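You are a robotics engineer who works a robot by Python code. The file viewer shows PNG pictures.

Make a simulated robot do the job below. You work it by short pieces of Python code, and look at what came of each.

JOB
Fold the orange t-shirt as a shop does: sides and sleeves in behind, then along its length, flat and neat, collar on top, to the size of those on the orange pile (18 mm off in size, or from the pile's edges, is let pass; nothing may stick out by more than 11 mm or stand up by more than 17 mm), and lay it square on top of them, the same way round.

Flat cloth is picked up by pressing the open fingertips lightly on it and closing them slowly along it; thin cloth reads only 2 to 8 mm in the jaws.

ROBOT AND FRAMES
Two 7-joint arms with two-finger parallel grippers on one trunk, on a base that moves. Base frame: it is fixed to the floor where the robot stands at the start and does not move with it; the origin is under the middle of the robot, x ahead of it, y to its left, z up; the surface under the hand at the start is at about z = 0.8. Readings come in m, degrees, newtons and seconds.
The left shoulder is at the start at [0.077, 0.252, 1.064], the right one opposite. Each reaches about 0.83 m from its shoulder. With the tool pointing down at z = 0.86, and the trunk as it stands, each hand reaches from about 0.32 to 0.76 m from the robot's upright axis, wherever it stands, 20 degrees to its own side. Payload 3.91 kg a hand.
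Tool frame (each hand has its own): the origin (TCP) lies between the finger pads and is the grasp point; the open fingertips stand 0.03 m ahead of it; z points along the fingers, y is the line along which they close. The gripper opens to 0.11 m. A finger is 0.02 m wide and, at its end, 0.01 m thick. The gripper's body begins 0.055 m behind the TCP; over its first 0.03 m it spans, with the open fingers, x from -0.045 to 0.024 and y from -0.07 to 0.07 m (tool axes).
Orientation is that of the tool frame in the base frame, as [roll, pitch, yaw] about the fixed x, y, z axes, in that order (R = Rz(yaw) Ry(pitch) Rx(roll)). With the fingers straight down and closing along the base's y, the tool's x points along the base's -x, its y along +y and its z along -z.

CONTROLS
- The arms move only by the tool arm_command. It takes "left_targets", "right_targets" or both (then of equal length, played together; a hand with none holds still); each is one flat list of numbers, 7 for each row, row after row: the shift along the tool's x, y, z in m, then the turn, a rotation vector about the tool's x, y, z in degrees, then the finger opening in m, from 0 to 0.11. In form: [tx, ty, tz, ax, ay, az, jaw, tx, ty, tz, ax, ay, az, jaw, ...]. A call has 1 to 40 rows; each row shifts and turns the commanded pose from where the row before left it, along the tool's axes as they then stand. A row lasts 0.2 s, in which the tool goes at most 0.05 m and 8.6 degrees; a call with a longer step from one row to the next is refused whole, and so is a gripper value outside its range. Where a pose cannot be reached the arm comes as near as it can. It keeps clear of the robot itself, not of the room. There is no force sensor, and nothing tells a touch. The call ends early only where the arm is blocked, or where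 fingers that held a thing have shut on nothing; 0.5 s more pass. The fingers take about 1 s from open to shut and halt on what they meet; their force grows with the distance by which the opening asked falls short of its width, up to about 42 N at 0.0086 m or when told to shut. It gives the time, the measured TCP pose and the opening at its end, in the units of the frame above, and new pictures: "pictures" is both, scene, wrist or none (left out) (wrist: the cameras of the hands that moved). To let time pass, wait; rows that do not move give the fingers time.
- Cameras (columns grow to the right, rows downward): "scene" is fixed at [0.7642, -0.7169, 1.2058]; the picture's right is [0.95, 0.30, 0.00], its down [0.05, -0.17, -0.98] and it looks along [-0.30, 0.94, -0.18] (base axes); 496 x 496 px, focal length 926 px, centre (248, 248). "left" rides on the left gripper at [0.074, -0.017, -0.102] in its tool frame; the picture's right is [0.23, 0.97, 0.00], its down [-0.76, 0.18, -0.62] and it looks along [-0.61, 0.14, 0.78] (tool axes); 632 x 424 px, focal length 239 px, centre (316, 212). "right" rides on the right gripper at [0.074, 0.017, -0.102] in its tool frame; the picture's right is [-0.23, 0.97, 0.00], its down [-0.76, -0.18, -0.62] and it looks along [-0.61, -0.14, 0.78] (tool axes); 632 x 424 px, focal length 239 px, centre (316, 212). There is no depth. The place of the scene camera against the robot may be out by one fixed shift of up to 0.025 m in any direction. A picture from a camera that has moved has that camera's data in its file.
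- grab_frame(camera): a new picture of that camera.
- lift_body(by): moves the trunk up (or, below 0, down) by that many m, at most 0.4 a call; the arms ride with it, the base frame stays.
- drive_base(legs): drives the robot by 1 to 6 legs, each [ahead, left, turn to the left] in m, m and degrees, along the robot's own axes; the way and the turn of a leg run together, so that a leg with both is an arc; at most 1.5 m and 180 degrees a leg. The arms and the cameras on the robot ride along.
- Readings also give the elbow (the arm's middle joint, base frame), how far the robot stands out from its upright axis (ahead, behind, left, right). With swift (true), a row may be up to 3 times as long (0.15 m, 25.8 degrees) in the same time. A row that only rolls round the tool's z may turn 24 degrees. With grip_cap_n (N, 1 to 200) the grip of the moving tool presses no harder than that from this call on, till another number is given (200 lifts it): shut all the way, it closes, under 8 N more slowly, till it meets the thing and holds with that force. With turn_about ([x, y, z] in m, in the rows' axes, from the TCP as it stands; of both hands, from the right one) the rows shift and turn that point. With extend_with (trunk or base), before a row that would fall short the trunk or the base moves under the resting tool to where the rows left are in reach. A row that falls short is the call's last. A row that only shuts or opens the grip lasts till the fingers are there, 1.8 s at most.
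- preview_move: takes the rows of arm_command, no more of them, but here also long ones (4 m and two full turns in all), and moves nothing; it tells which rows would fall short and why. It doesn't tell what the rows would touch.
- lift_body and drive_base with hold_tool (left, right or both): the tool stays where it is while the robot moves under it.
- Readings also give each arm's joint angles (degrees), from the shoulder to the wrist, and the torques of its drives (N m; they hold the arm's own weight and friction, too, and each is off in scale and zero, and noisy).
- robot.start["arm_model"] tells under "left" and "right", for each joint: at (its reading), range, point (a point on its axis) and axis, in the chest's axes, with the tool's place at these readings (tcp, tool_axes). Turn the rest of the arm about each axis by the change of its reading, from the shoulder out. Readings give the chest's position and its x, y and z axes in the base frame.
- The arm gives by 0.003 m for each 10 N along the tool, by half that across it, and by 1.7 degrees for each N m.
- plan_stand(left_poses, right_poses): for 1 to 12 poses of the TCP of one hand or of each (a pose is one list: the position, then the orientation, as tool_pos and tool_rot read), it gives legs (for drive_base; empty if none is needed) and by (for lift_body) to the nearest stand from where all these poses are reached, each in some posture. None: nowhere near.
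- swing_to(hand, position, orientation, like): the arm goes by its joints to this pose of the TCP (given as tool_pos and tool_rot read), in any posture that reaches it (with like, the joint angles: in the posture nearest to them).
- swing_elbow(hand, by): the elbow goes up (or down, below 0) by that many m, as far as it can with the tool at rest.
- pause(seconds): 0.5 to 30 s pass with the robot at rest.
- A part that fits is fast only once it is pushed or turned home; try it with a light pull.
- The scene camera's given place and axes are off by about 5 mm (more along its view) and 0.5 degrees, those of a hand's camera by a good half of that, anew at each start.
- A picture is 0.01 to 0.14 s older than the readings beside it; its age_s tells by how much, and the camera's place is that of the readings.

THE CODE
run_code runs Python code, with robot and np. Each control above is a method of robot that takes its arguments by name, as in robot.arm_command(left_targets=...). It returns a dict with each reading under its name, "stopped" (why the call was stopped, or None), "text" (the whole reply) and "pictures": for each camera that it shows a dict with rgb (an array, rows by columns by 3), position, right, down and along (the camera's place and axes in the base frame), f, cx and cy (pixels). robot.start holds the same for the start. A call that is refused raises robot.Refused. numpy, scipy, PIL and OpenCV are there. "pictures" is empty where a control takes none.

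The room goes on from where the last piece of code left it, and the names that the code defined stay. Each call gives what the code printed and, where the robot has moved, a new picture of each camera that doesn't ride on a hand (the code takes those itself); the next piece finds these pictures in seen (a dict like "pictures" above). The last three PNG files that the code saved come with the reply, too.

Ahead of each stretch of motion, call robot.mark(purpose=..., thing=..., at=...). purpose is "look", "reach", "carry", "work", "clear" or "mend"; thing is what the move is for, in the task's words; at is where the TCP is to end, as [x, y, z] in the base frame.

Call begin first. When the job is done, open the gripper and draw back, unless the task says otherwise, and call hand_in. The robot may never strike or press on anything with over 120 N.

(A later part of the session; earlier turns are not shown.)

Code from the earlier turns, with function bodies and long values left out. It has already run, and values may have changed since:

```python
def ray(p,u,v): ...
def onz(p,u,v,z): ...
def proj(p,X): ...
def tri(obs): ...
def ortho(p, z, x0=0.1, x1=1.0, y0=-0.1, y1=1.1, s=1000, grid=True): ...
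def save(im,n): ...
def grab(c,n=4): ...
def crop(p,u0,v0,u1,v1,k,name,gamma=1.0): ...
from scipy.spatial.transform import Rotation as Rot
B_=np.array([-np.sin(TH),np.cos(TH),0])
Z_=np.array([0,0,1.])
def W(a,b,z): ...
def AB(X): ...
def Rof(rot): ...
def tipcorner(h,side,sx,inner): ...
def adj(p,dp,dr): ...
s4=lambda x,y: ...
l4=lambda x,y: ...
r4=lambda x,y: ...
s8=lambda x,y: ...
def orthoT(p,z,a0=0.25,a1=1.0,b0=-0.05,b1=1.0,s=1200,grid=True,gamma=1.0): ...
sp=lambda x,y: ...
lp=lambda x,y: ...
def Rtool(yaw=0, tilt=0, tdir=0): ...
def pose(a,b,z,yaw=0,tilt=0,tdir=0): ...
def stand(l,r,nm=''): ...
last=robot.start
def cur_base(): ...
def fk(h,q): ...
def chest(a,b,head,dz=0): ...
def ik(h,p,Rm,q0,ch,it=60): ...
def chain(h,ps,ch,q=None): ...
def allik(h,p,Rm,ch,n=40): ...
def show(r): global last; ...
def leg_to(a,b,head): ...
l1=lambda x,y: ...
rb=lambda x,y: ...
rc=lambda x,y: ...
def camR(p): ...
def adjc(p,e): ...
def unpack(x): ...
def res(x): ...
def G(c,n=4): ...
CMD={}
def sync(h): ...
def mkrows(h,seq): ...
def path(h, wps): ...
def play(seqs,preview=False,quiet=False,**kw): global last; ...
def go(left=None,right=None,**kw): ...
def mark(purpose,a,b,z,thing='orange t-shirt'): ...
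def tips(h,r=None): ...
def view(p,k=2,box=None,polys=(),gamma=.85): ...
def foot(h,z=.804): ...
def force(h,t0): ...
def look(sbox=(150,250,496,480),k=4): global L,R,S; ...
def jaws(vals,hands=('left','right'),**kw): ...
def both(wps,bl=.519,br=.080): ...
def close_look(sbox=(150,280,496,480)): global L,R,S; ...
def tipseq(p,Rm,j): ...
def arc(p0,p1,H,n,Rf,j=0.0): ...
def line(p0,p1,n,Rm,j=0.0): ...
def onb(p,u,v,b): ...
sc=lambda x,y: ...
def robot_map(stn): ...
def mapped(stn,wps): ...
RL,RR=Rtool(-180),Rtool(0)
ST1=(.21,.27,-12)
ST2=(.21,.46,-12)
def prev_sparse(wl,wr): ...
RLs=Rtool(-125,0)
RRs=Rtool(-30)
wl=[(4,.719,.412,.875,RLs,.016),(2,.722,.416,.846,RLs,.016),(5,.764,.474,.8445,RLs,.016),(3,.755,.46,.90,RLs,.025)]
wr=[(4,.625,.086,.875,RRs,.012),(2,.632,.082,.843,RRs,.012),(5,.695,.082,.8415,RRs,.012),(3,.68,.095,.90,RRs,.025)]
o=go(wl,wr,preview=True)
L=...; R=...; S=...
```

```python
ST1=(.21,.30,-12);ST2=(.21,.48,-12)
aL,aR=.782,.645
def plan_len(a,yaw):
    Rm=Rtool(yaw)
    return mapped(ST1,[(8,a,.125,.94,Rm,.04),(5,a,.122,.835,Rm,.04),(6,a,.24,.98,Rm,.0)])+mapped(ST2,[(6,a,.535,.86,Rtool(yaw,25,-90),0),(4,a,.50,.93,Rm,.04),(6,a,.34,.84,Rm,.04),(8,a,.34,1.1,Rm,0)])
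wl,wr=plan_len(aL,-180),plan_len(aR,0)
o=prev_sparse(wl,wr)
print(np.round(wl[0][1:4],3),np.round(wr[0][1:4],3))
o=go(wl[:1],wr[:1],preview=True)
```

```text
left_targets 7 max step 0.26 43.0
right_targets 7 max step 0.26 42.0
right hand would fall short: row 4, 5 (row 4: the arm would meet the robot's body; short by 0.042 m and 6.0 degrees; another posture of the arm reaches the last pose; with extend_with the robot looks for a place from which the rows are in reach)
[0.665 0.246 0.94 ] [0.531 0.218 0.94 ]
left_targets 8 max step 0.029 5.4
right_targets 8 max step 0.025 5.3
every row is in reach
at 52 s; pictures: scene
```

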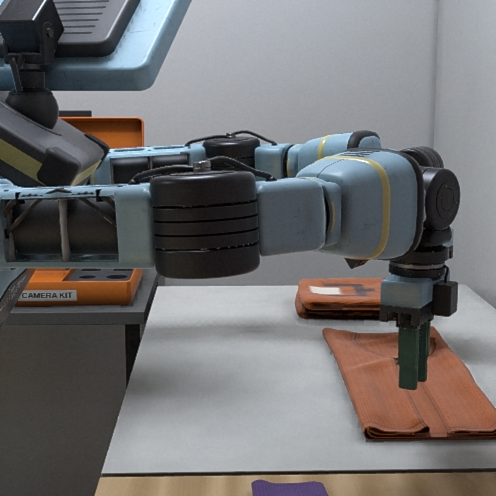

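```python
import io,contextlib
def qprev(wl,wr):
    with contextlib.redirect_stdout(io.StringIO()): o=prev_sparse(wl,wr)
    return o['text'][:230]
for s2,tl in[((.21,.48,-12),10),((.21,.48,0),25),((.18,.48,-5),25),((.2,.5,-5),25),((.18,.5,-8),25),((.2,.48,-3),35),((.17,.5,-3),35)]:
    def pl(a,yaw):
        Rm=Rtool(yaw)
        return mapped(ST1,[(8,a,.125,.94,Rm,.04),(5,a,.122,.835,Rm,.04),(6,a,.24,.98,Rm,.0)])+mapped(s2,[(6,a,.535,.86,Rtool(yaw,tl,-90),0),(4,a,.50,.93,Rm,.04),(6,a,.35,.84,Rm,.04),(8,a,.37,1.1,Rm,0)])
    print(s2,tl,qprev(pl(aL,-180),pl(aR,0)))
```

```text
(0.21, 0.48, -12) 10 every row is in reach
(0.21, 0.48, 0) 25 left hand would fall short: row 6, 7 (row 6: the arm would meet the robot's body; short by 0.022 m and 0.0 degrees; no clear posture reaches the last pose from here; it does with the base 0.1 m ahead and 0.0 to the left; it does w
(0.18, 0.48, -5) 25 left hand would fall short: row 7 (row 7: the arm would meet the robot's body; short by 0.174 m and 0.0 degrees; no clear posture reaches the last pose from here; it does with the base 0.1 m ahead and 0.0 to the left; it does with
(0.2, 0.5, -5) 25 left hand would fall short: row 6, 7 (row 6: the arm would meet the robot's body; short by 0.004 m and 0.0 degrees; no clear posture reaches the last pose from here; it does with the base 0.1 m ahead and 0.0 to the left; it does w
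(0.18, 0.5, -8) 25 left hand would fall short: row 7 (row 7: the arm would meet the robot's body; short by 0.13 m and 0.0 degrees; no clear posture reaches the last pose from here; it does with the base 0.1 m ahead and 0.0 to the left; it does with 
(0.2, 0.48, -3) 35 left hand would fall short: row 7 (row 7: the arm would meet the robot's body; short by 0.181 m and 0.0 degrees; no clear posture reaches the last pose from here; it does with the base 0.1 m ahead and 0.0 to the left; it does with
(0.17, 0.5, -3) 35 left hand would fall short: row 6, 7 (row 6: the arm would meet the robot's body; short by 0.055 m and 0.0 degrees; no clear posture reaches the last pose from here; it does with the base 0.071 m ahead and -0.071 to the left; it d
at 52 s; pictures: scene
```

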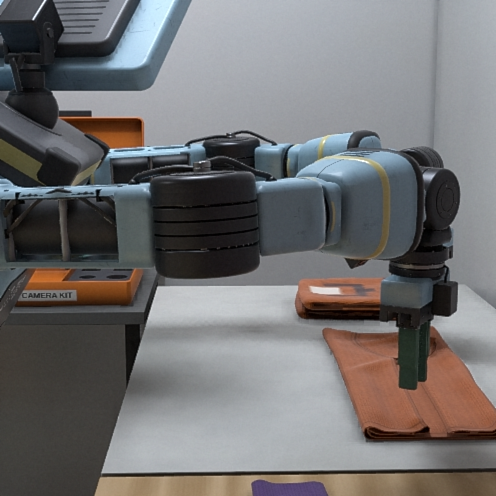

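```python
mark('reach',aR,.122,.84)
r=go(wl[:1],wr[:1],quiet=True)
lg=leg_to(*ST1);print(lg)
r=robot.drive_base(legs=[lg]);show(r);sync('left');sync('right')
S,L,R=G('scene'),G('left'),G('right')
save(view(S,2),'a.png')
save(orthoT(L,.81,.5,.9,0,.65,1900),'b.png');save(orthoT(R,.81,.5,.9,0,.65,1900),'c.png')
```

```text
left meas-cmd mm [ 0.   0.7 -1.1] rot [ 0.2 -0.1 -0.2] gap 0.0413
right meas-cmd mm [ 0.6 -0.8 -0.5] rot [-0.1 -0.1  0. ] gap 0.0385
[0.1399095194130488, 0.016051930975164247, -12.000000000000002]
t 56.4 stopped None
left [0.7823 0.1293 0.939 ] [-179.9, -0.2, 20.2] gap 0.0413 q [128.5, -6.1, -88.5, 50.6, 94.2, -94.7, -111.2] tq [20.84, 1.19, 5.64, -0.11, 0.03, -0.01, -0.05] el [0.64 0.4  1.1 ]
right [0.646  0.1269 0.9396] [180.0, 0.0, -159.7] gap 0.0385 q [131.6, 27.8, -89.8, 108.1, -80.6, 91.8, -111.4] tq [16.3, -1.0, 8.66, -0.51, -0.13, 0.31, 0.06] el [ 0.51 -0.15  1.12]
base [0.208 0.302] -11.5 chest [0.269 0.289 1.075] [0.69, 0.31, 0.31, 0.44]
at 56 s; pictures: scene, a.png, b.png, c.png
```

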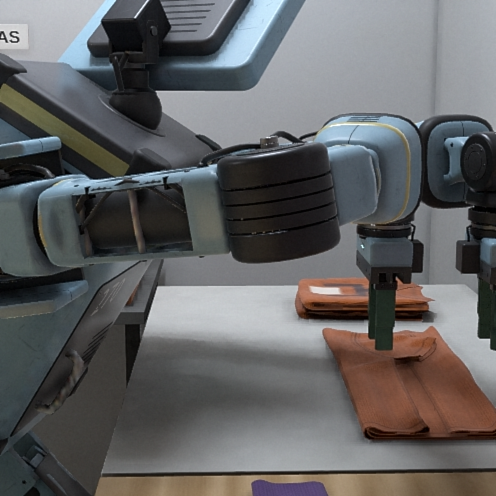

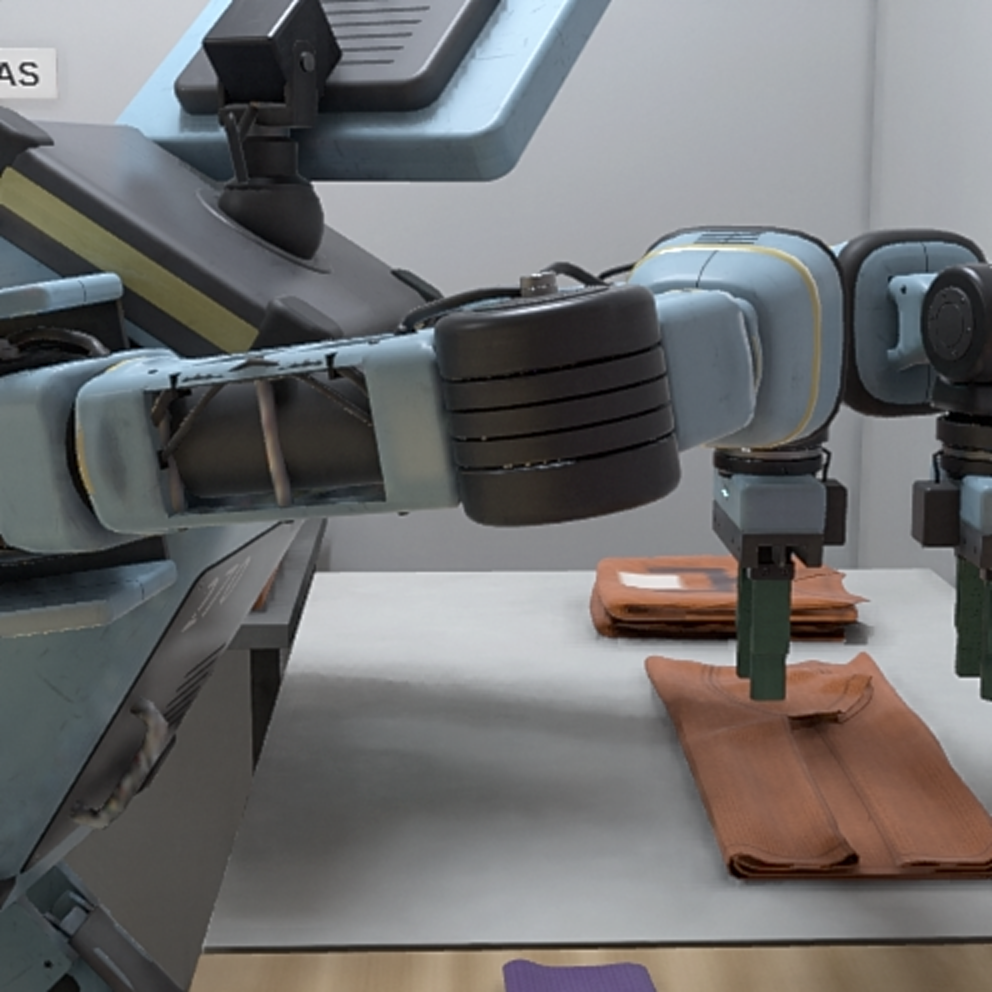

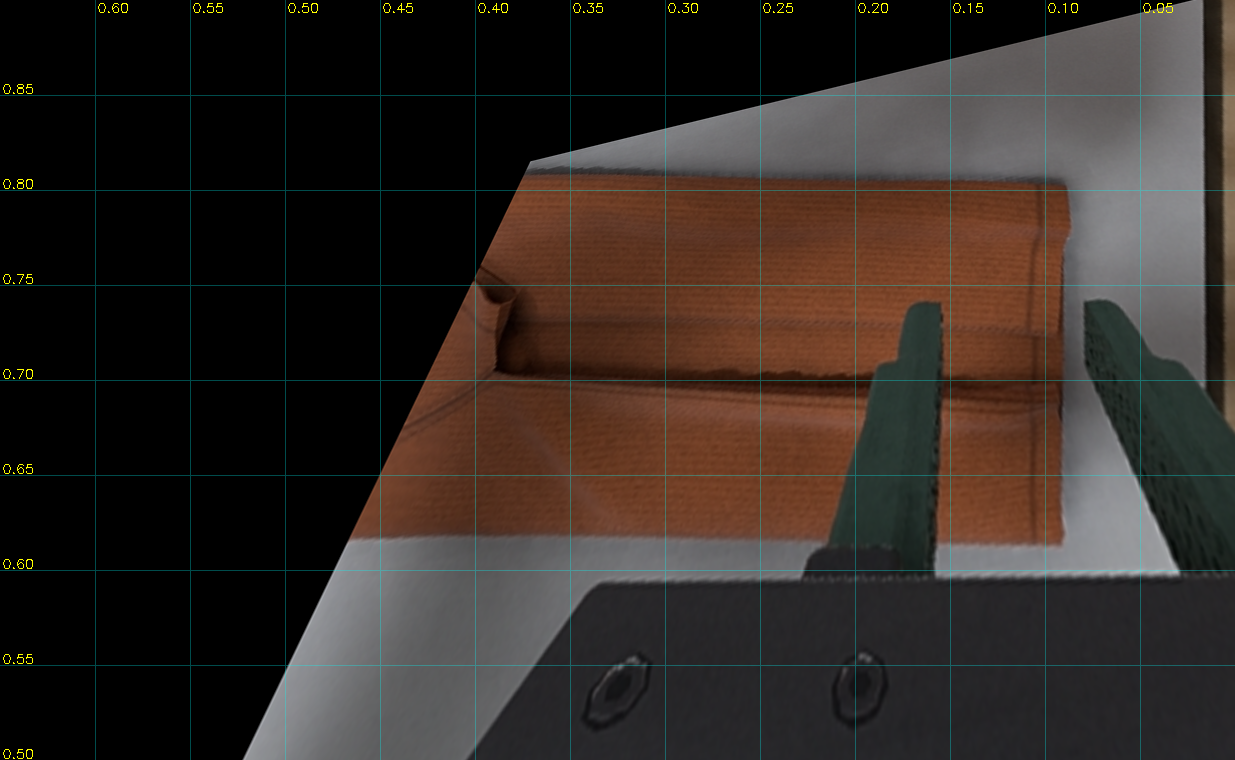

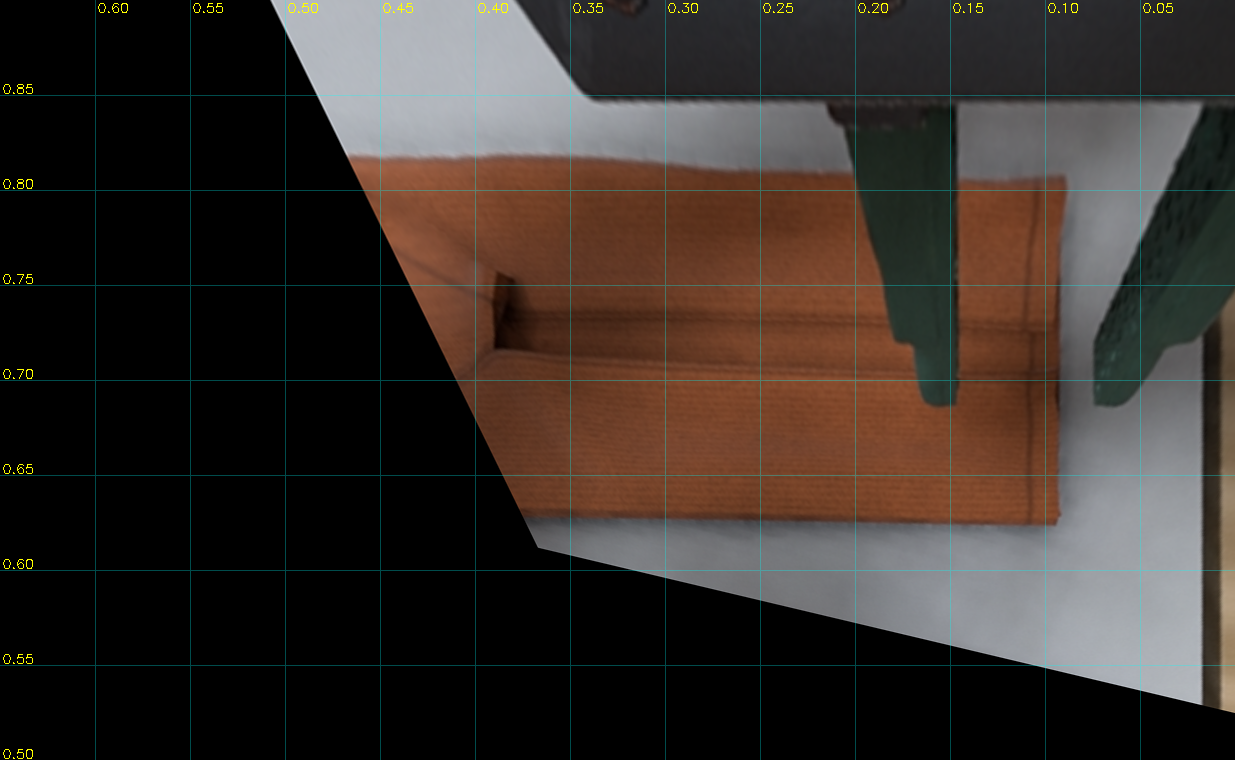

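```python
aL,aR=.782,.646
t0={h:np.array(last[h+'_joint torques']) for h in('left','right')}
r=go([(5,aL,.120,.846,RL,.04),(2,aL,.120,.8345,RL,.04)],[(5,aR,.120,.846,RR,.04),(2,aR,.120,.8345,RR,.04)],quiet=True)
print(force('left',t0),force('right',t0))
S=G('scene');save(view(S,8,(340,370,496,460)),'a.png')
L,R=G('left'),G('right');save(view(L,4,(170,60,470,270)),'b.png');save(view(R,4,(170,60,470,270)),'c.png')
```

```text
left meas-cmd mm [ 0.  -0.5  2.1] rot [-0.1 -0.1  0.1] gap 0.0405
right meas-cmd mm [-0.2 -0.   1.6] rot [-0.  -0.  -0.2] gap 0.0385
[1.8 0.6 4.7] [2.5 0.7 1.6]
at 58 s; pictures: scene, a.png, b.png, c.png
```

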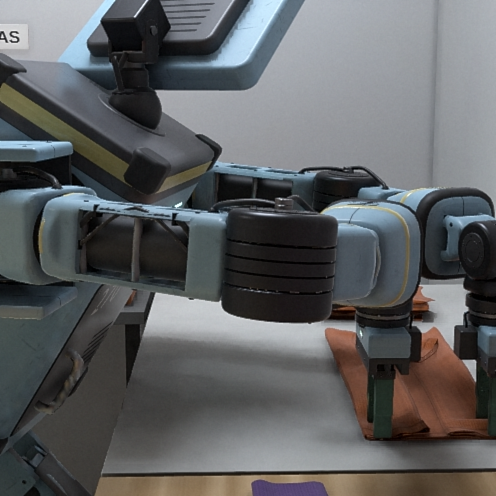

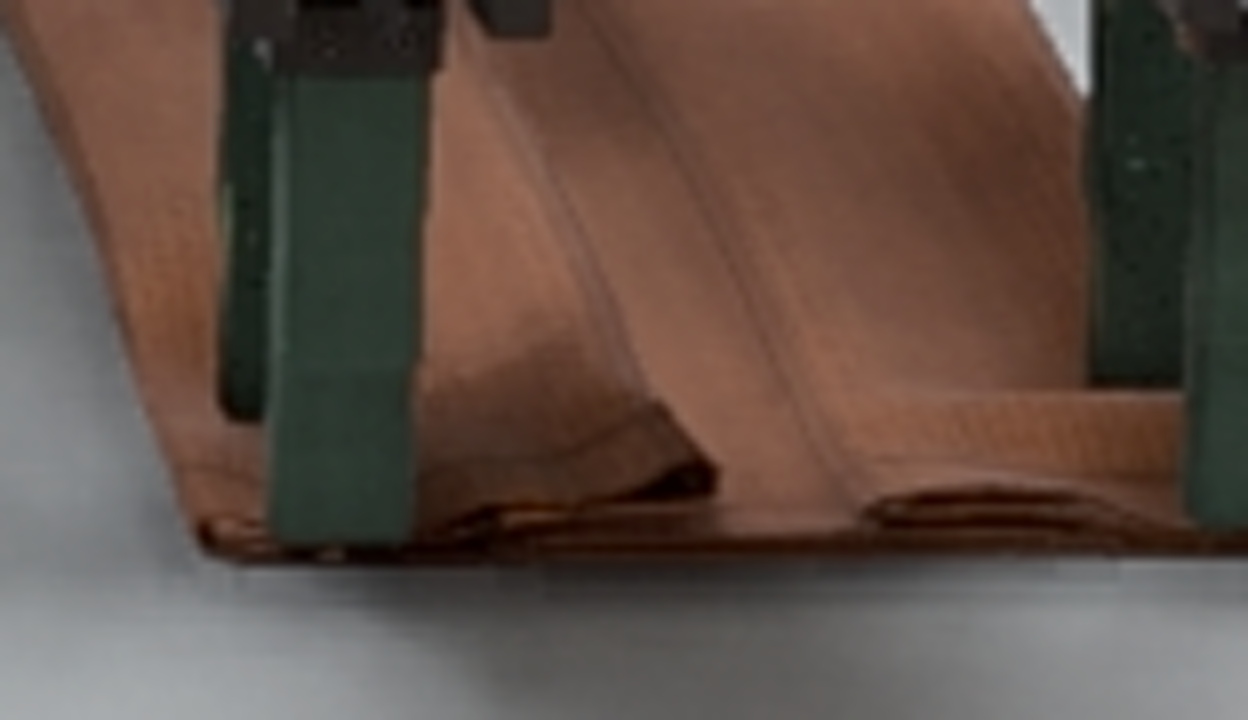

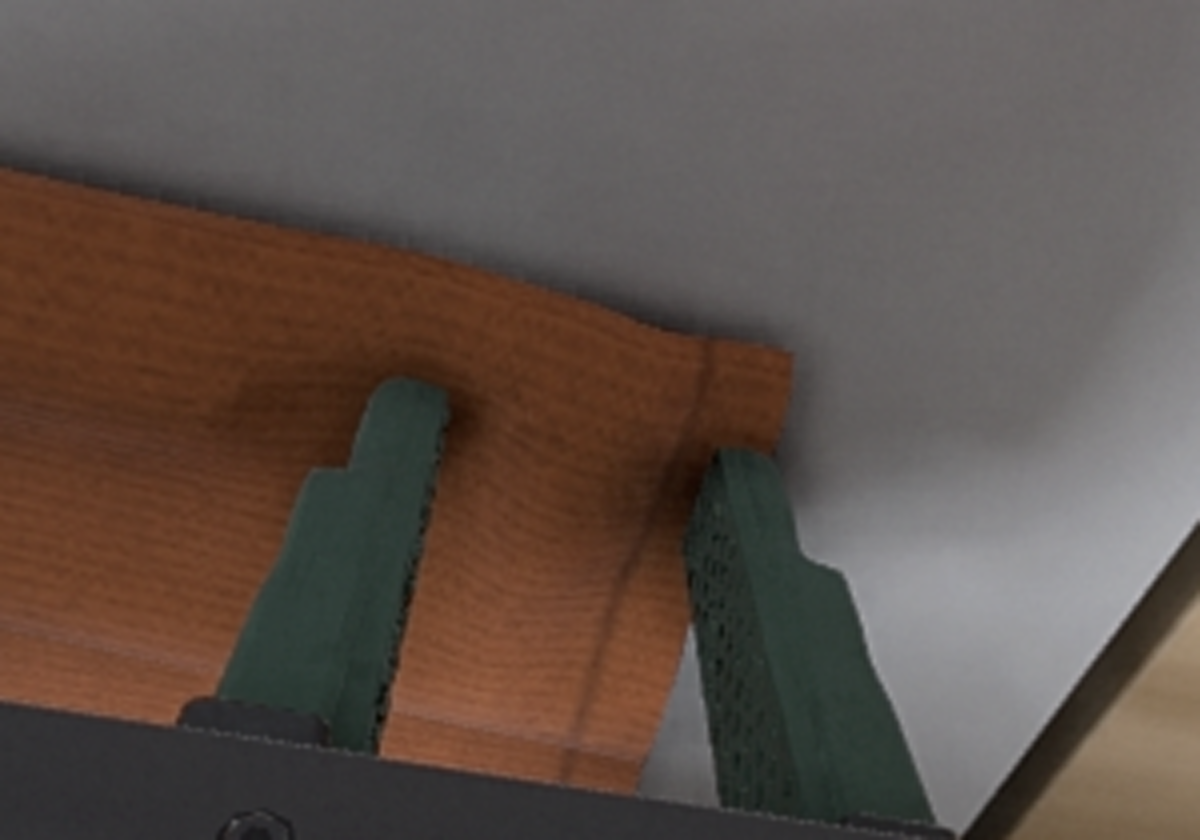

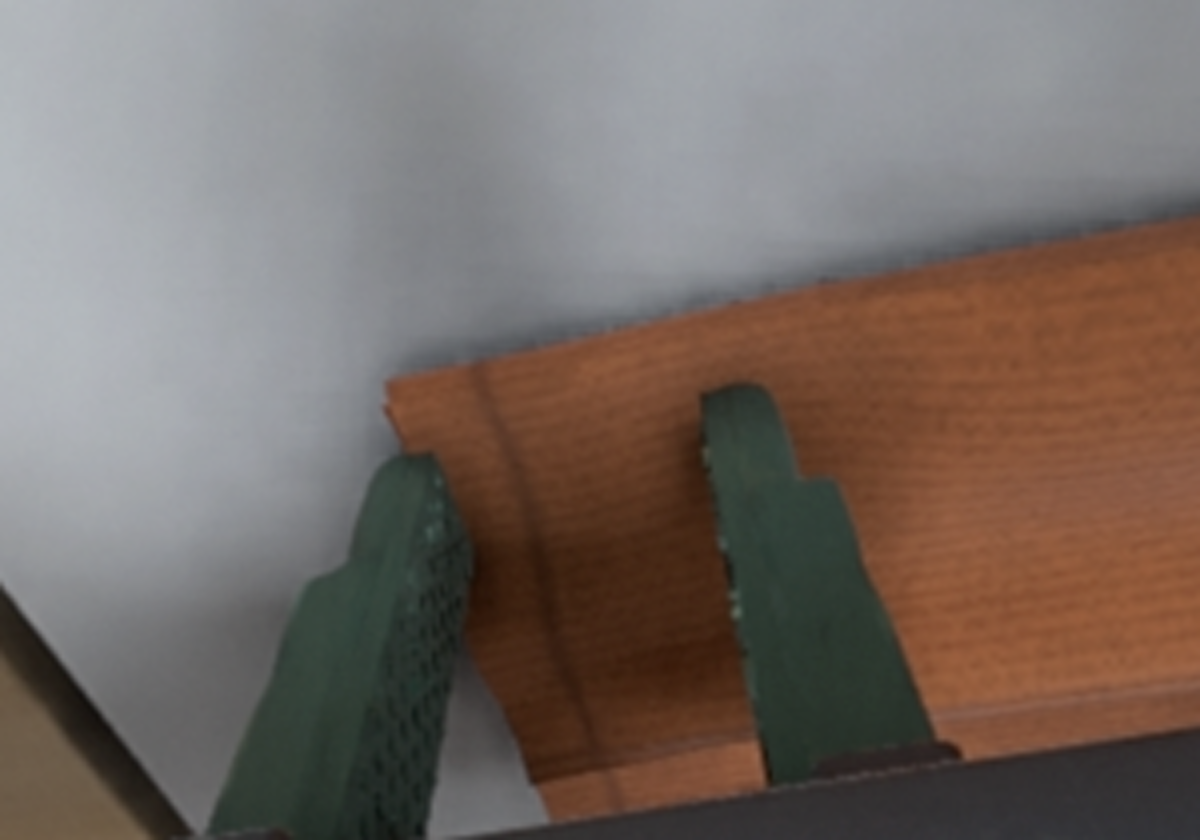

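```python
r=jaws([.033,.026,.019,0.0])
print(force('left',t0),force('right',t0))
S=G('scene');save(view(S,8,(340,370,496,460)),'a.png')
L,R=G('left'),G('right');save(view(L,4,(170,60,470,270)),'b.png');save(view(R,4,(170,60,470,270)),'c.png')
```

```text
t 60.4 stopped None
left [0.7824 0.1198 0.8367] [179.9, 0.0, 20.0] gap 0.0057 q [118.4, -8.0, -91.1, 48.3, 87.7, -87.1, -112.1] tq [18.51, -0.34, 4.44, 0.4, -0.02, 0.24, -0.1] el [0.64 0.39 1.04]
right [0.6462 0.1203 0.8359] [-179.9, 0.1, -160.2] gap 0.004 q [122.1, 28.6, -96.9, 109.1, -92.3, 83.6, -110.8] tq [15.3, -0.38, 7.36, 0.77, -0.03, 0.28, 0.07] el [ 0.51 -0.15  1.06]
base [0.208 0.302] -11.5 chest [0.27  0.289 1.075] [0.69, 0.31, 0.31, 0.45]
left meas-cmd mm [ 0.4 -0.2  2.2] rot [-0.1 -0.  -0. ] gap 0.0057
right meas-cmd mm [0.2 0.3 1.4] rot [-0.1 -0.1 -0.2] gap 0.004
[0.6 2.4 4.9] [3.6 1.6 1. ]
at 61 s; pictures: scene, a.png, b.png, c.png
```

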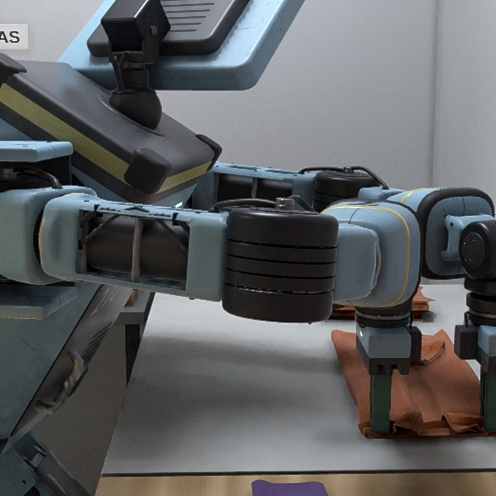

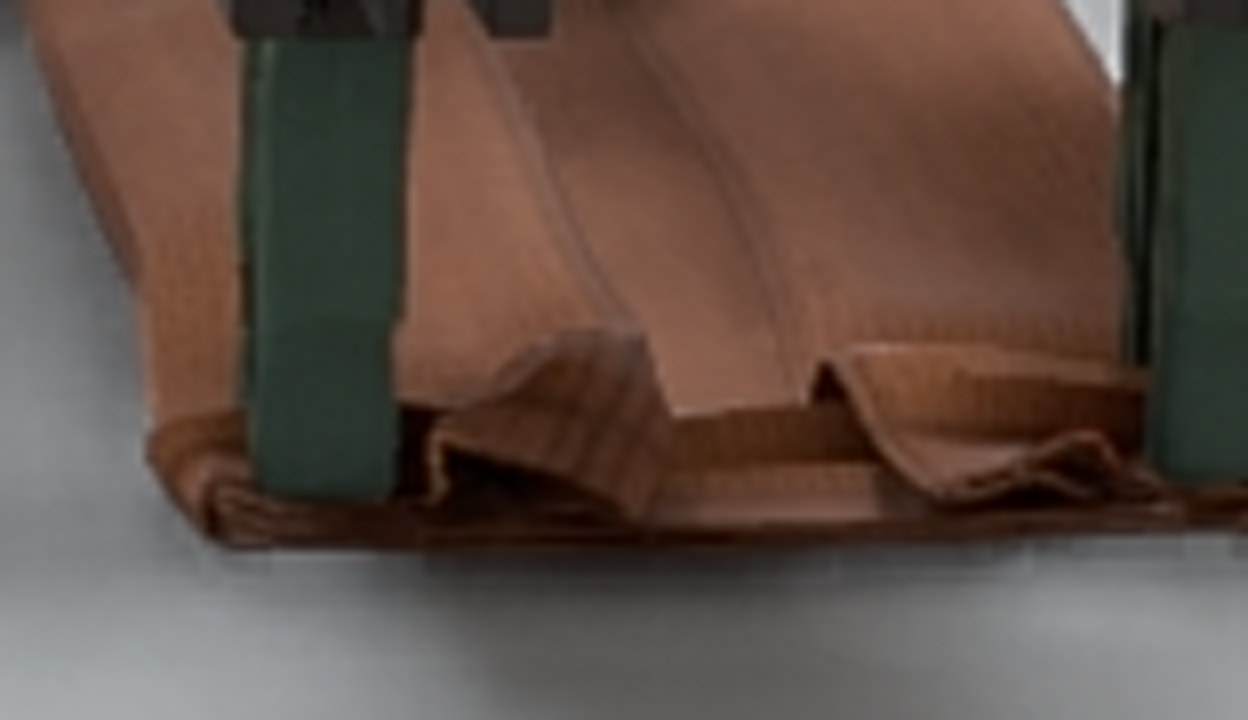

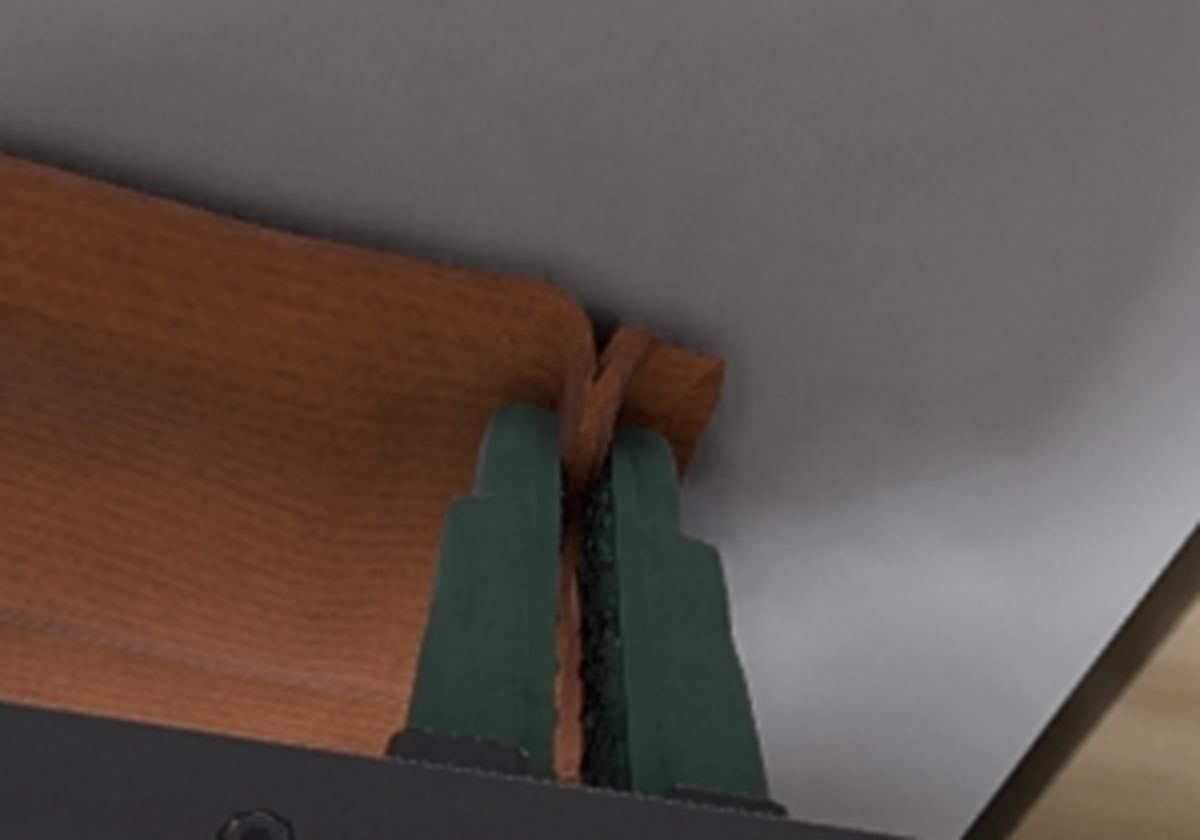

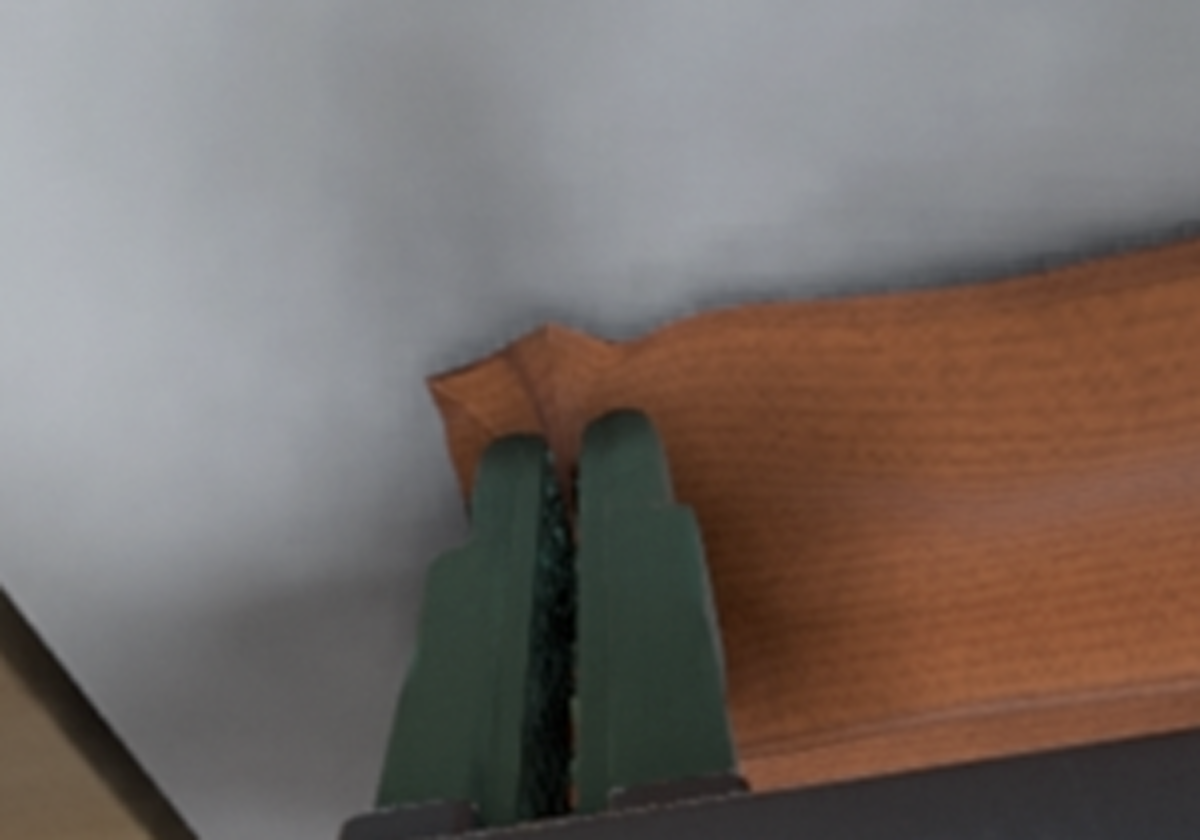

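```python
mark('work',aR,.53,.86)
r=go([(5,aL,.145,.905,RL,0)],[(5,aR,.145,.905,RR,0)])
S=G('scene',2);save(view(S,6,(300,300,496,470)),'a.png')
L,R=G('left',2),G('right',2);save(view(L,3,(110,0,530,280)),'b.png');save(view(R,3,(110,0,530,280)),'c.png')
```

```text
t 62.7 stopped None
left [0.7822 0.1449 0.9049] [179.9, 0.0, 20.0] gap 0.0057 q [124.9, -2.0, -88.6, 57.2, 91.7, -92.5, -109.2] tq [20.93, 0.55, 6.13, -0.24, -0.05, -0.08, -0.11] el [0.65 0.42 1.08]
right [0.6461 0.1454 0.9058] [-179.8, 0.0, -160.2] gap 0.004 q [128.0, 25.0, -91.2, 108.0, -84.6, 89.7, -108.4] tq [16.39, -0.73, 8.78, -0.5, -0.01, 0.4, 0.07] el [ 0.52 -0.14  1.1 ]
base [0.208 0.302] -11.5 chest [0.27  0.289 1.075] [0.69, 0.31, 0.31, 0.43]
left meas-cmd mm [ 0.2 -0.1 -0.1] rot [-0.1 -0.  -0. ] gap 0.0057
right meas-cmd mm [0.1 0.4 0.8] rot [-0.2 -0.1 -0.2] gap 0.004
at 63 s; pictures: scene, a.png, b.png, c.png
```

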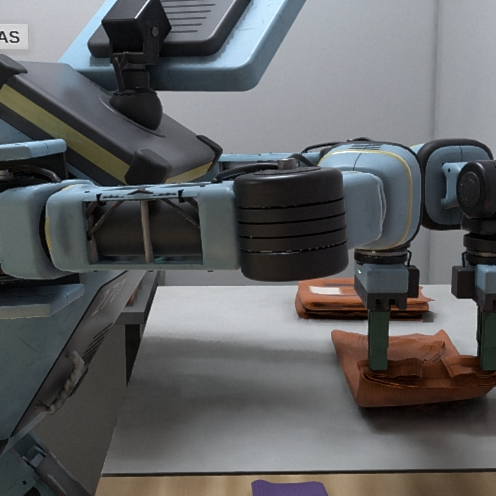

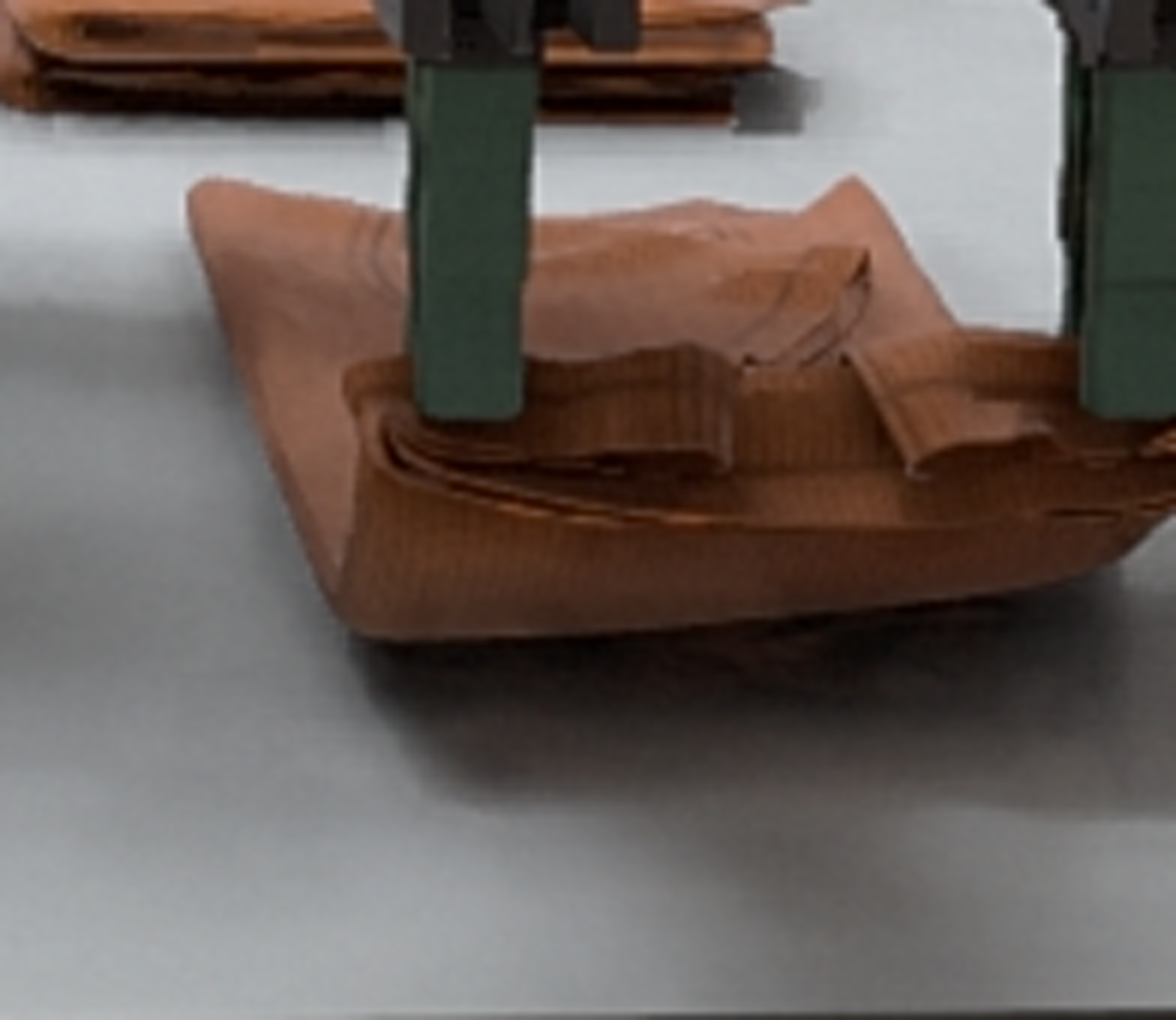

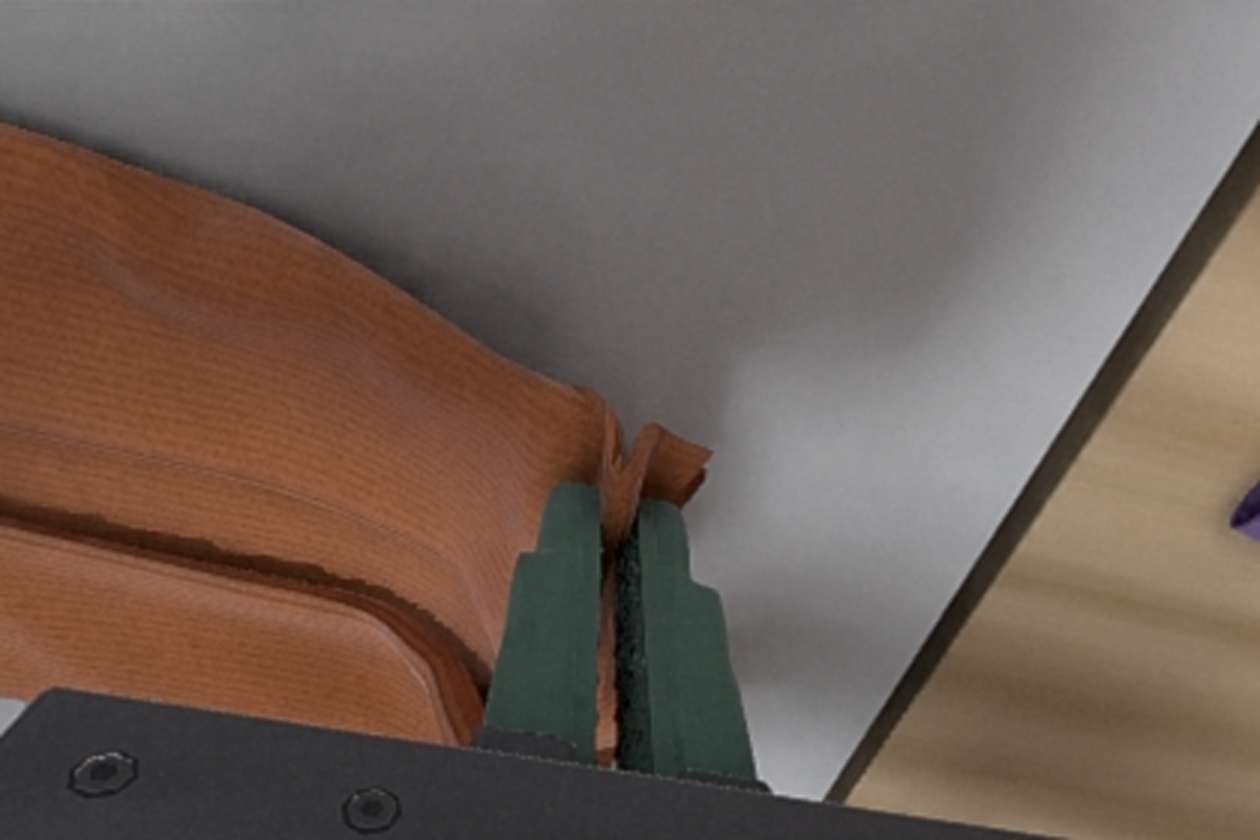

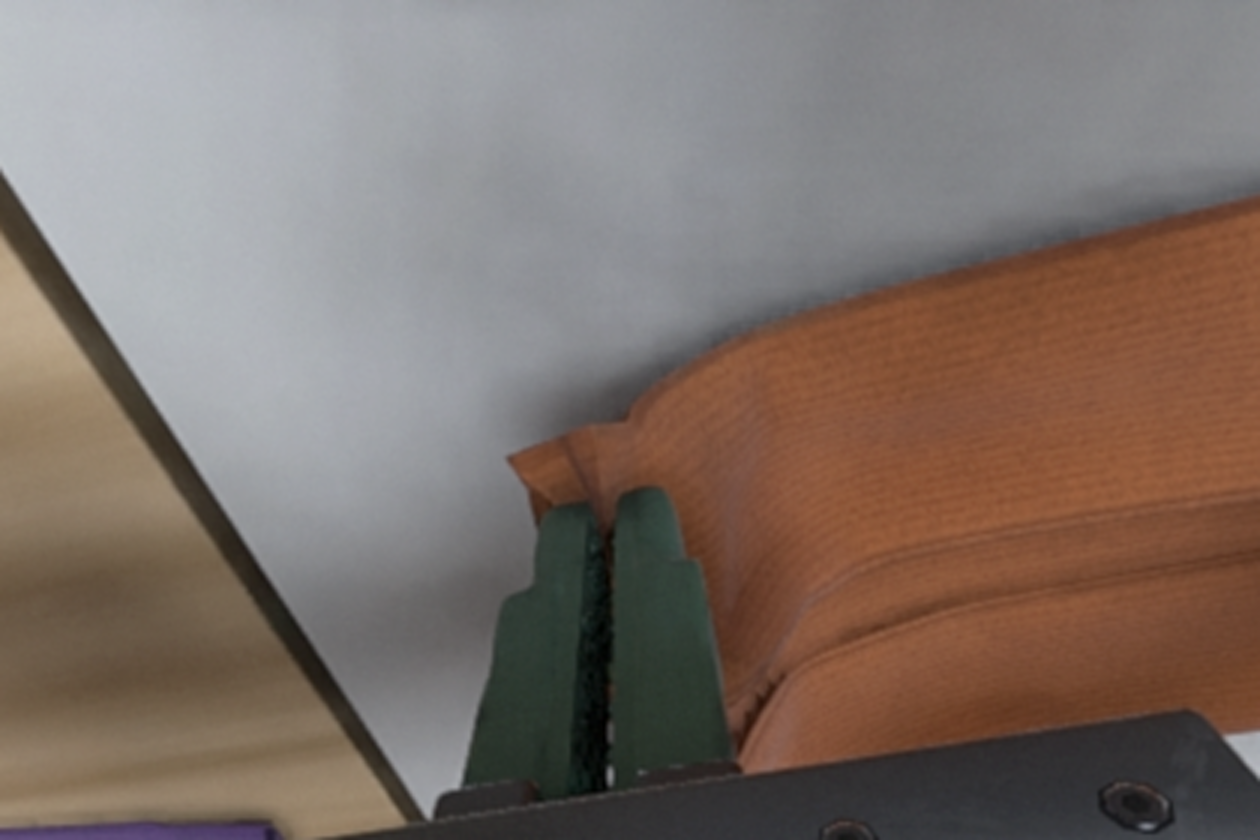

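```python
for n,uv in[('near',(300+215/6,300+180/6)),('far',(300+853/6,300+177/6))]: print(n,np.round(AB(onz(S,*uv,.8185)),3))
for s2,tl in[((.21,.47,-12),15),((.21,.47,-12),25),((.21,.485,-12),25),((.21,.5,-12),30)]:
    def pl(a,yaw):
        Rm=Rtool(yaw)
        return [(6,a+.004,.235,.985,Rm,.0)]+mapped(s2,[(6,a+.014,.515,.86,Rtool(yaw,tl,-90),0),(4,a+.014,.55,.86,Rtool(yaw,tl/2,-90),.02),(4,a+.01,.48,.93,Rm,.04),(6,a+.008,.335,.84,Rm,.04),(8,a-.01,.40,1.1,Rm,0)])
    print(s2,tl,qprev(pl(aL,-180),pl(aR,0)))
```

```text
near [0.645 0.535 0.818]
far [0.82  0.533 0.818]
(0.21, 0.47, -12) 15 right hand would fall short: row 2, 3 (row 2: the arm would meet the robot's body; short by 0.029 m and 3.0 degrees; another posture of the arm reaches the last pose; with extend_with the robot looks for a place from which the row
(0.21, 0.47, -12) 25 right hand would fall short: row 2, 3 (row 2: the arm would meet the robot's body; short by 0.053 m and 8.0 degrees; another posture of the arm reaches the last pose; with extend_with the robot looks for a place from which the row
(0.21, 0.485, -12) 25 right hand would fall short: row 2, 3 (row 2: the arm would meet the robot's body; short by 0.03 m and 5.0 degrees; another posture of the arm reaches the last pose; with extend_with the robot looks for a place from which the rows
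(0.21, 0.5, -12) 30 right hand would fall short: row 2, 3 (row 2: the arm would meet the robot's body; short by 0.029 m and 6.0 degrees; another posture of the arm reaches the last pose; with extend_with the robot looks for a place from which the row
at 66 s; pictures: scene
```

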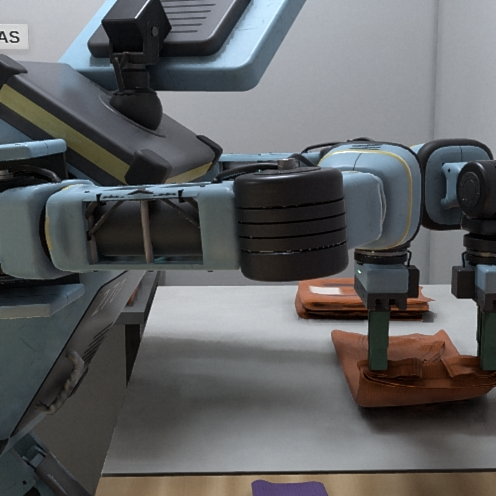

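```python
for s2 in[(.21,.5,-12),(.22,.5,-10),(.23,.49,-8),(.23,.51,-12),(.23,.52,-16),(.23,.48,-5)]:
  for tl in(8,18,28):
    def pl(a,yaw):
        Rm=Rtool(yaw)
        return [(6,a+.004,.235,.985,Rm,.0)]+mapped(s2,[(6,a+.014,.515,.86,Rtool(yaw,tl,-90),0),(4,a+.014,.55,.86,Rtool(yaw,tl/2,-90),.02),(4,a+.01,.48,.93,Rm,.04),(6,a+.008,.335,.84,Rm,.04),(8,a-.01,.40,1.1,Rm,0)])
    print(s2,tl,qprev(pl(aL,-180),pl(aR,0))[:125])
```

```text
(0.21, 0.5, -12) 8 every row is in reach
(0.21, 0.5, -12) 18 every row is in reach
(0.21, 0.5, -12) 28 right hand would fall short: row 2, 3 (row 2: the arm would meet the robot's body; short by 0.037 m and 7.0 degrees; another 
(0.22, 0.5, -10) 8 every row is in reach
(0.22, 0.5, -10) 18 every row is in reach
(0.22, 0.5, -10) 28 right hand would fall short: row 2 (row 2: the arm would meet the robot's body; short by 0.022 m and 4.0 degrees; another pos
(0.23, 0.49, -8) 8 every row is in reach
(0.23, 0.49, -8) 18 every row is in reach
(0.23, 0.49, -8) 28 right hand would fall short: row 2 (row 2: the arm would meet the robot's body; short by 0.021 m and 4.0 degrees; another pos
(0.23, 0.51, -12) 8 every row is in reach
(0.23, 0.51, -12) 18 every row is in reach
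(0.23, 0.51, -12) 28 right hand would fall short: row 2 (row 2: the arm would meet the robot's body; short by 0.013 m and 2.0 degrees; another pos
(0.23, 0.52, -16) 8 every row is in reach
(0.23, 0.52, -16) 18 every row is in reach
(0.23, 0.52, -16) 28 right hand would fall short: row 2, 3 (row 2: the arm would meet the robot's body; short by 0.03 m and 5.0 degrees; another p
(0.23, 0.48, -5) 8 every row is in reach
(0.23, 0.48, -5) 18 every row is in reach
(0.23, 0.48, -5) 28 every row is in reach
at 66 s; pictures: scene
```

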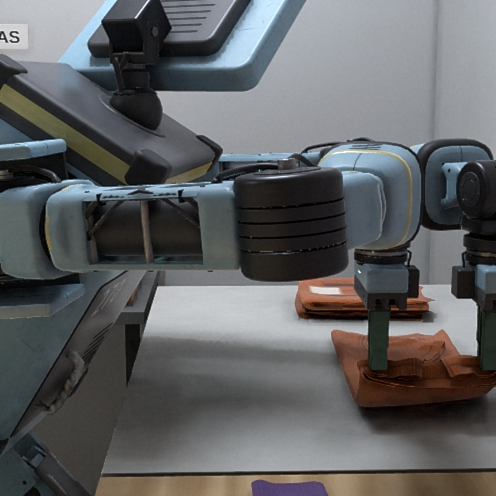

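```python
ST2=(.23,.48,-5)
wl=mapped(ST2,[(4,aL+.014,.434,.955,Rtool(-177),0)]);wr=mapped(ST2,[(4,aR+.014,.426,.955,Rtool(3),0)])
print(np.round(wl[0][1:4],3),np.round(wr[0][1:4],3))
o=go(wl,wr,preview=True)
if 'every row' in o['text']:
    r=go(wl,wr,quiet=True)
    lg=leg_to(*ST2);print(lg)
    r=robot.drive_base(legs=[lg]);show(r)
    for h in('left','right'): sync(h);CMD[h][2]=0.0
    S,L,R=G('scene',2),G('left',2),G('right',2)
    save(view(S,5,(270,250,496,470)),'a.png')
    save(orthoT(L,.81,.5,.9,0.1,.75,1900),'b.png');save(orthoT(R,.81,.5,.9,0.1,.75,1900),'c.png')
```

```text
[0.765 0.192 0.955] [0.629 0.199 0.955]
left_targets 4 max step 0.018 0.9
right_targets 4 max step 0.019 0.9
every row is in reach
left meas-cmd mm [ 0.5  0.  -0.5] rot [-0.2 -0.1  0.1] gap 0.0057
right meas-cmd mm [ 0.1 -0.1  0.1] rot [-0.2 -0.2  0.2] gap 0.004
[-0.0036400442301348554, 0.17971820849841347, 6.5]
t 69.1 stopped None
left [0.7967 0.4335 0.9545] [179.8, 0.0, 23.0] gap 0.0057 q [129.4, 8.0, -86.8, 72.3, 95.7, -96.0, -107.1] tq [20.98, 0.95, 7.08, -0.7, -0.07, -0.15, -0.08] el [0.66 0.71 1.11]
right [0.6604 0.4255 0.9549] [-179.8, 0.1, -156.8] gap 0.004 q [133.5, 17.1, -88.3, 106.2, -78.3, 91.9, -98.8] tq [15.76, 0.36, 8.79, -0.57, -0.02, 0.23, 0.05] el [0.6  0.12 1.13]
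base [0.234 0.482] -5.2 chest [0.293 0.473 1.074] [0.66, 0.31, 0.33, 0.38]
at 69 s; pictures: scene, a.png, b.png, c.png
```

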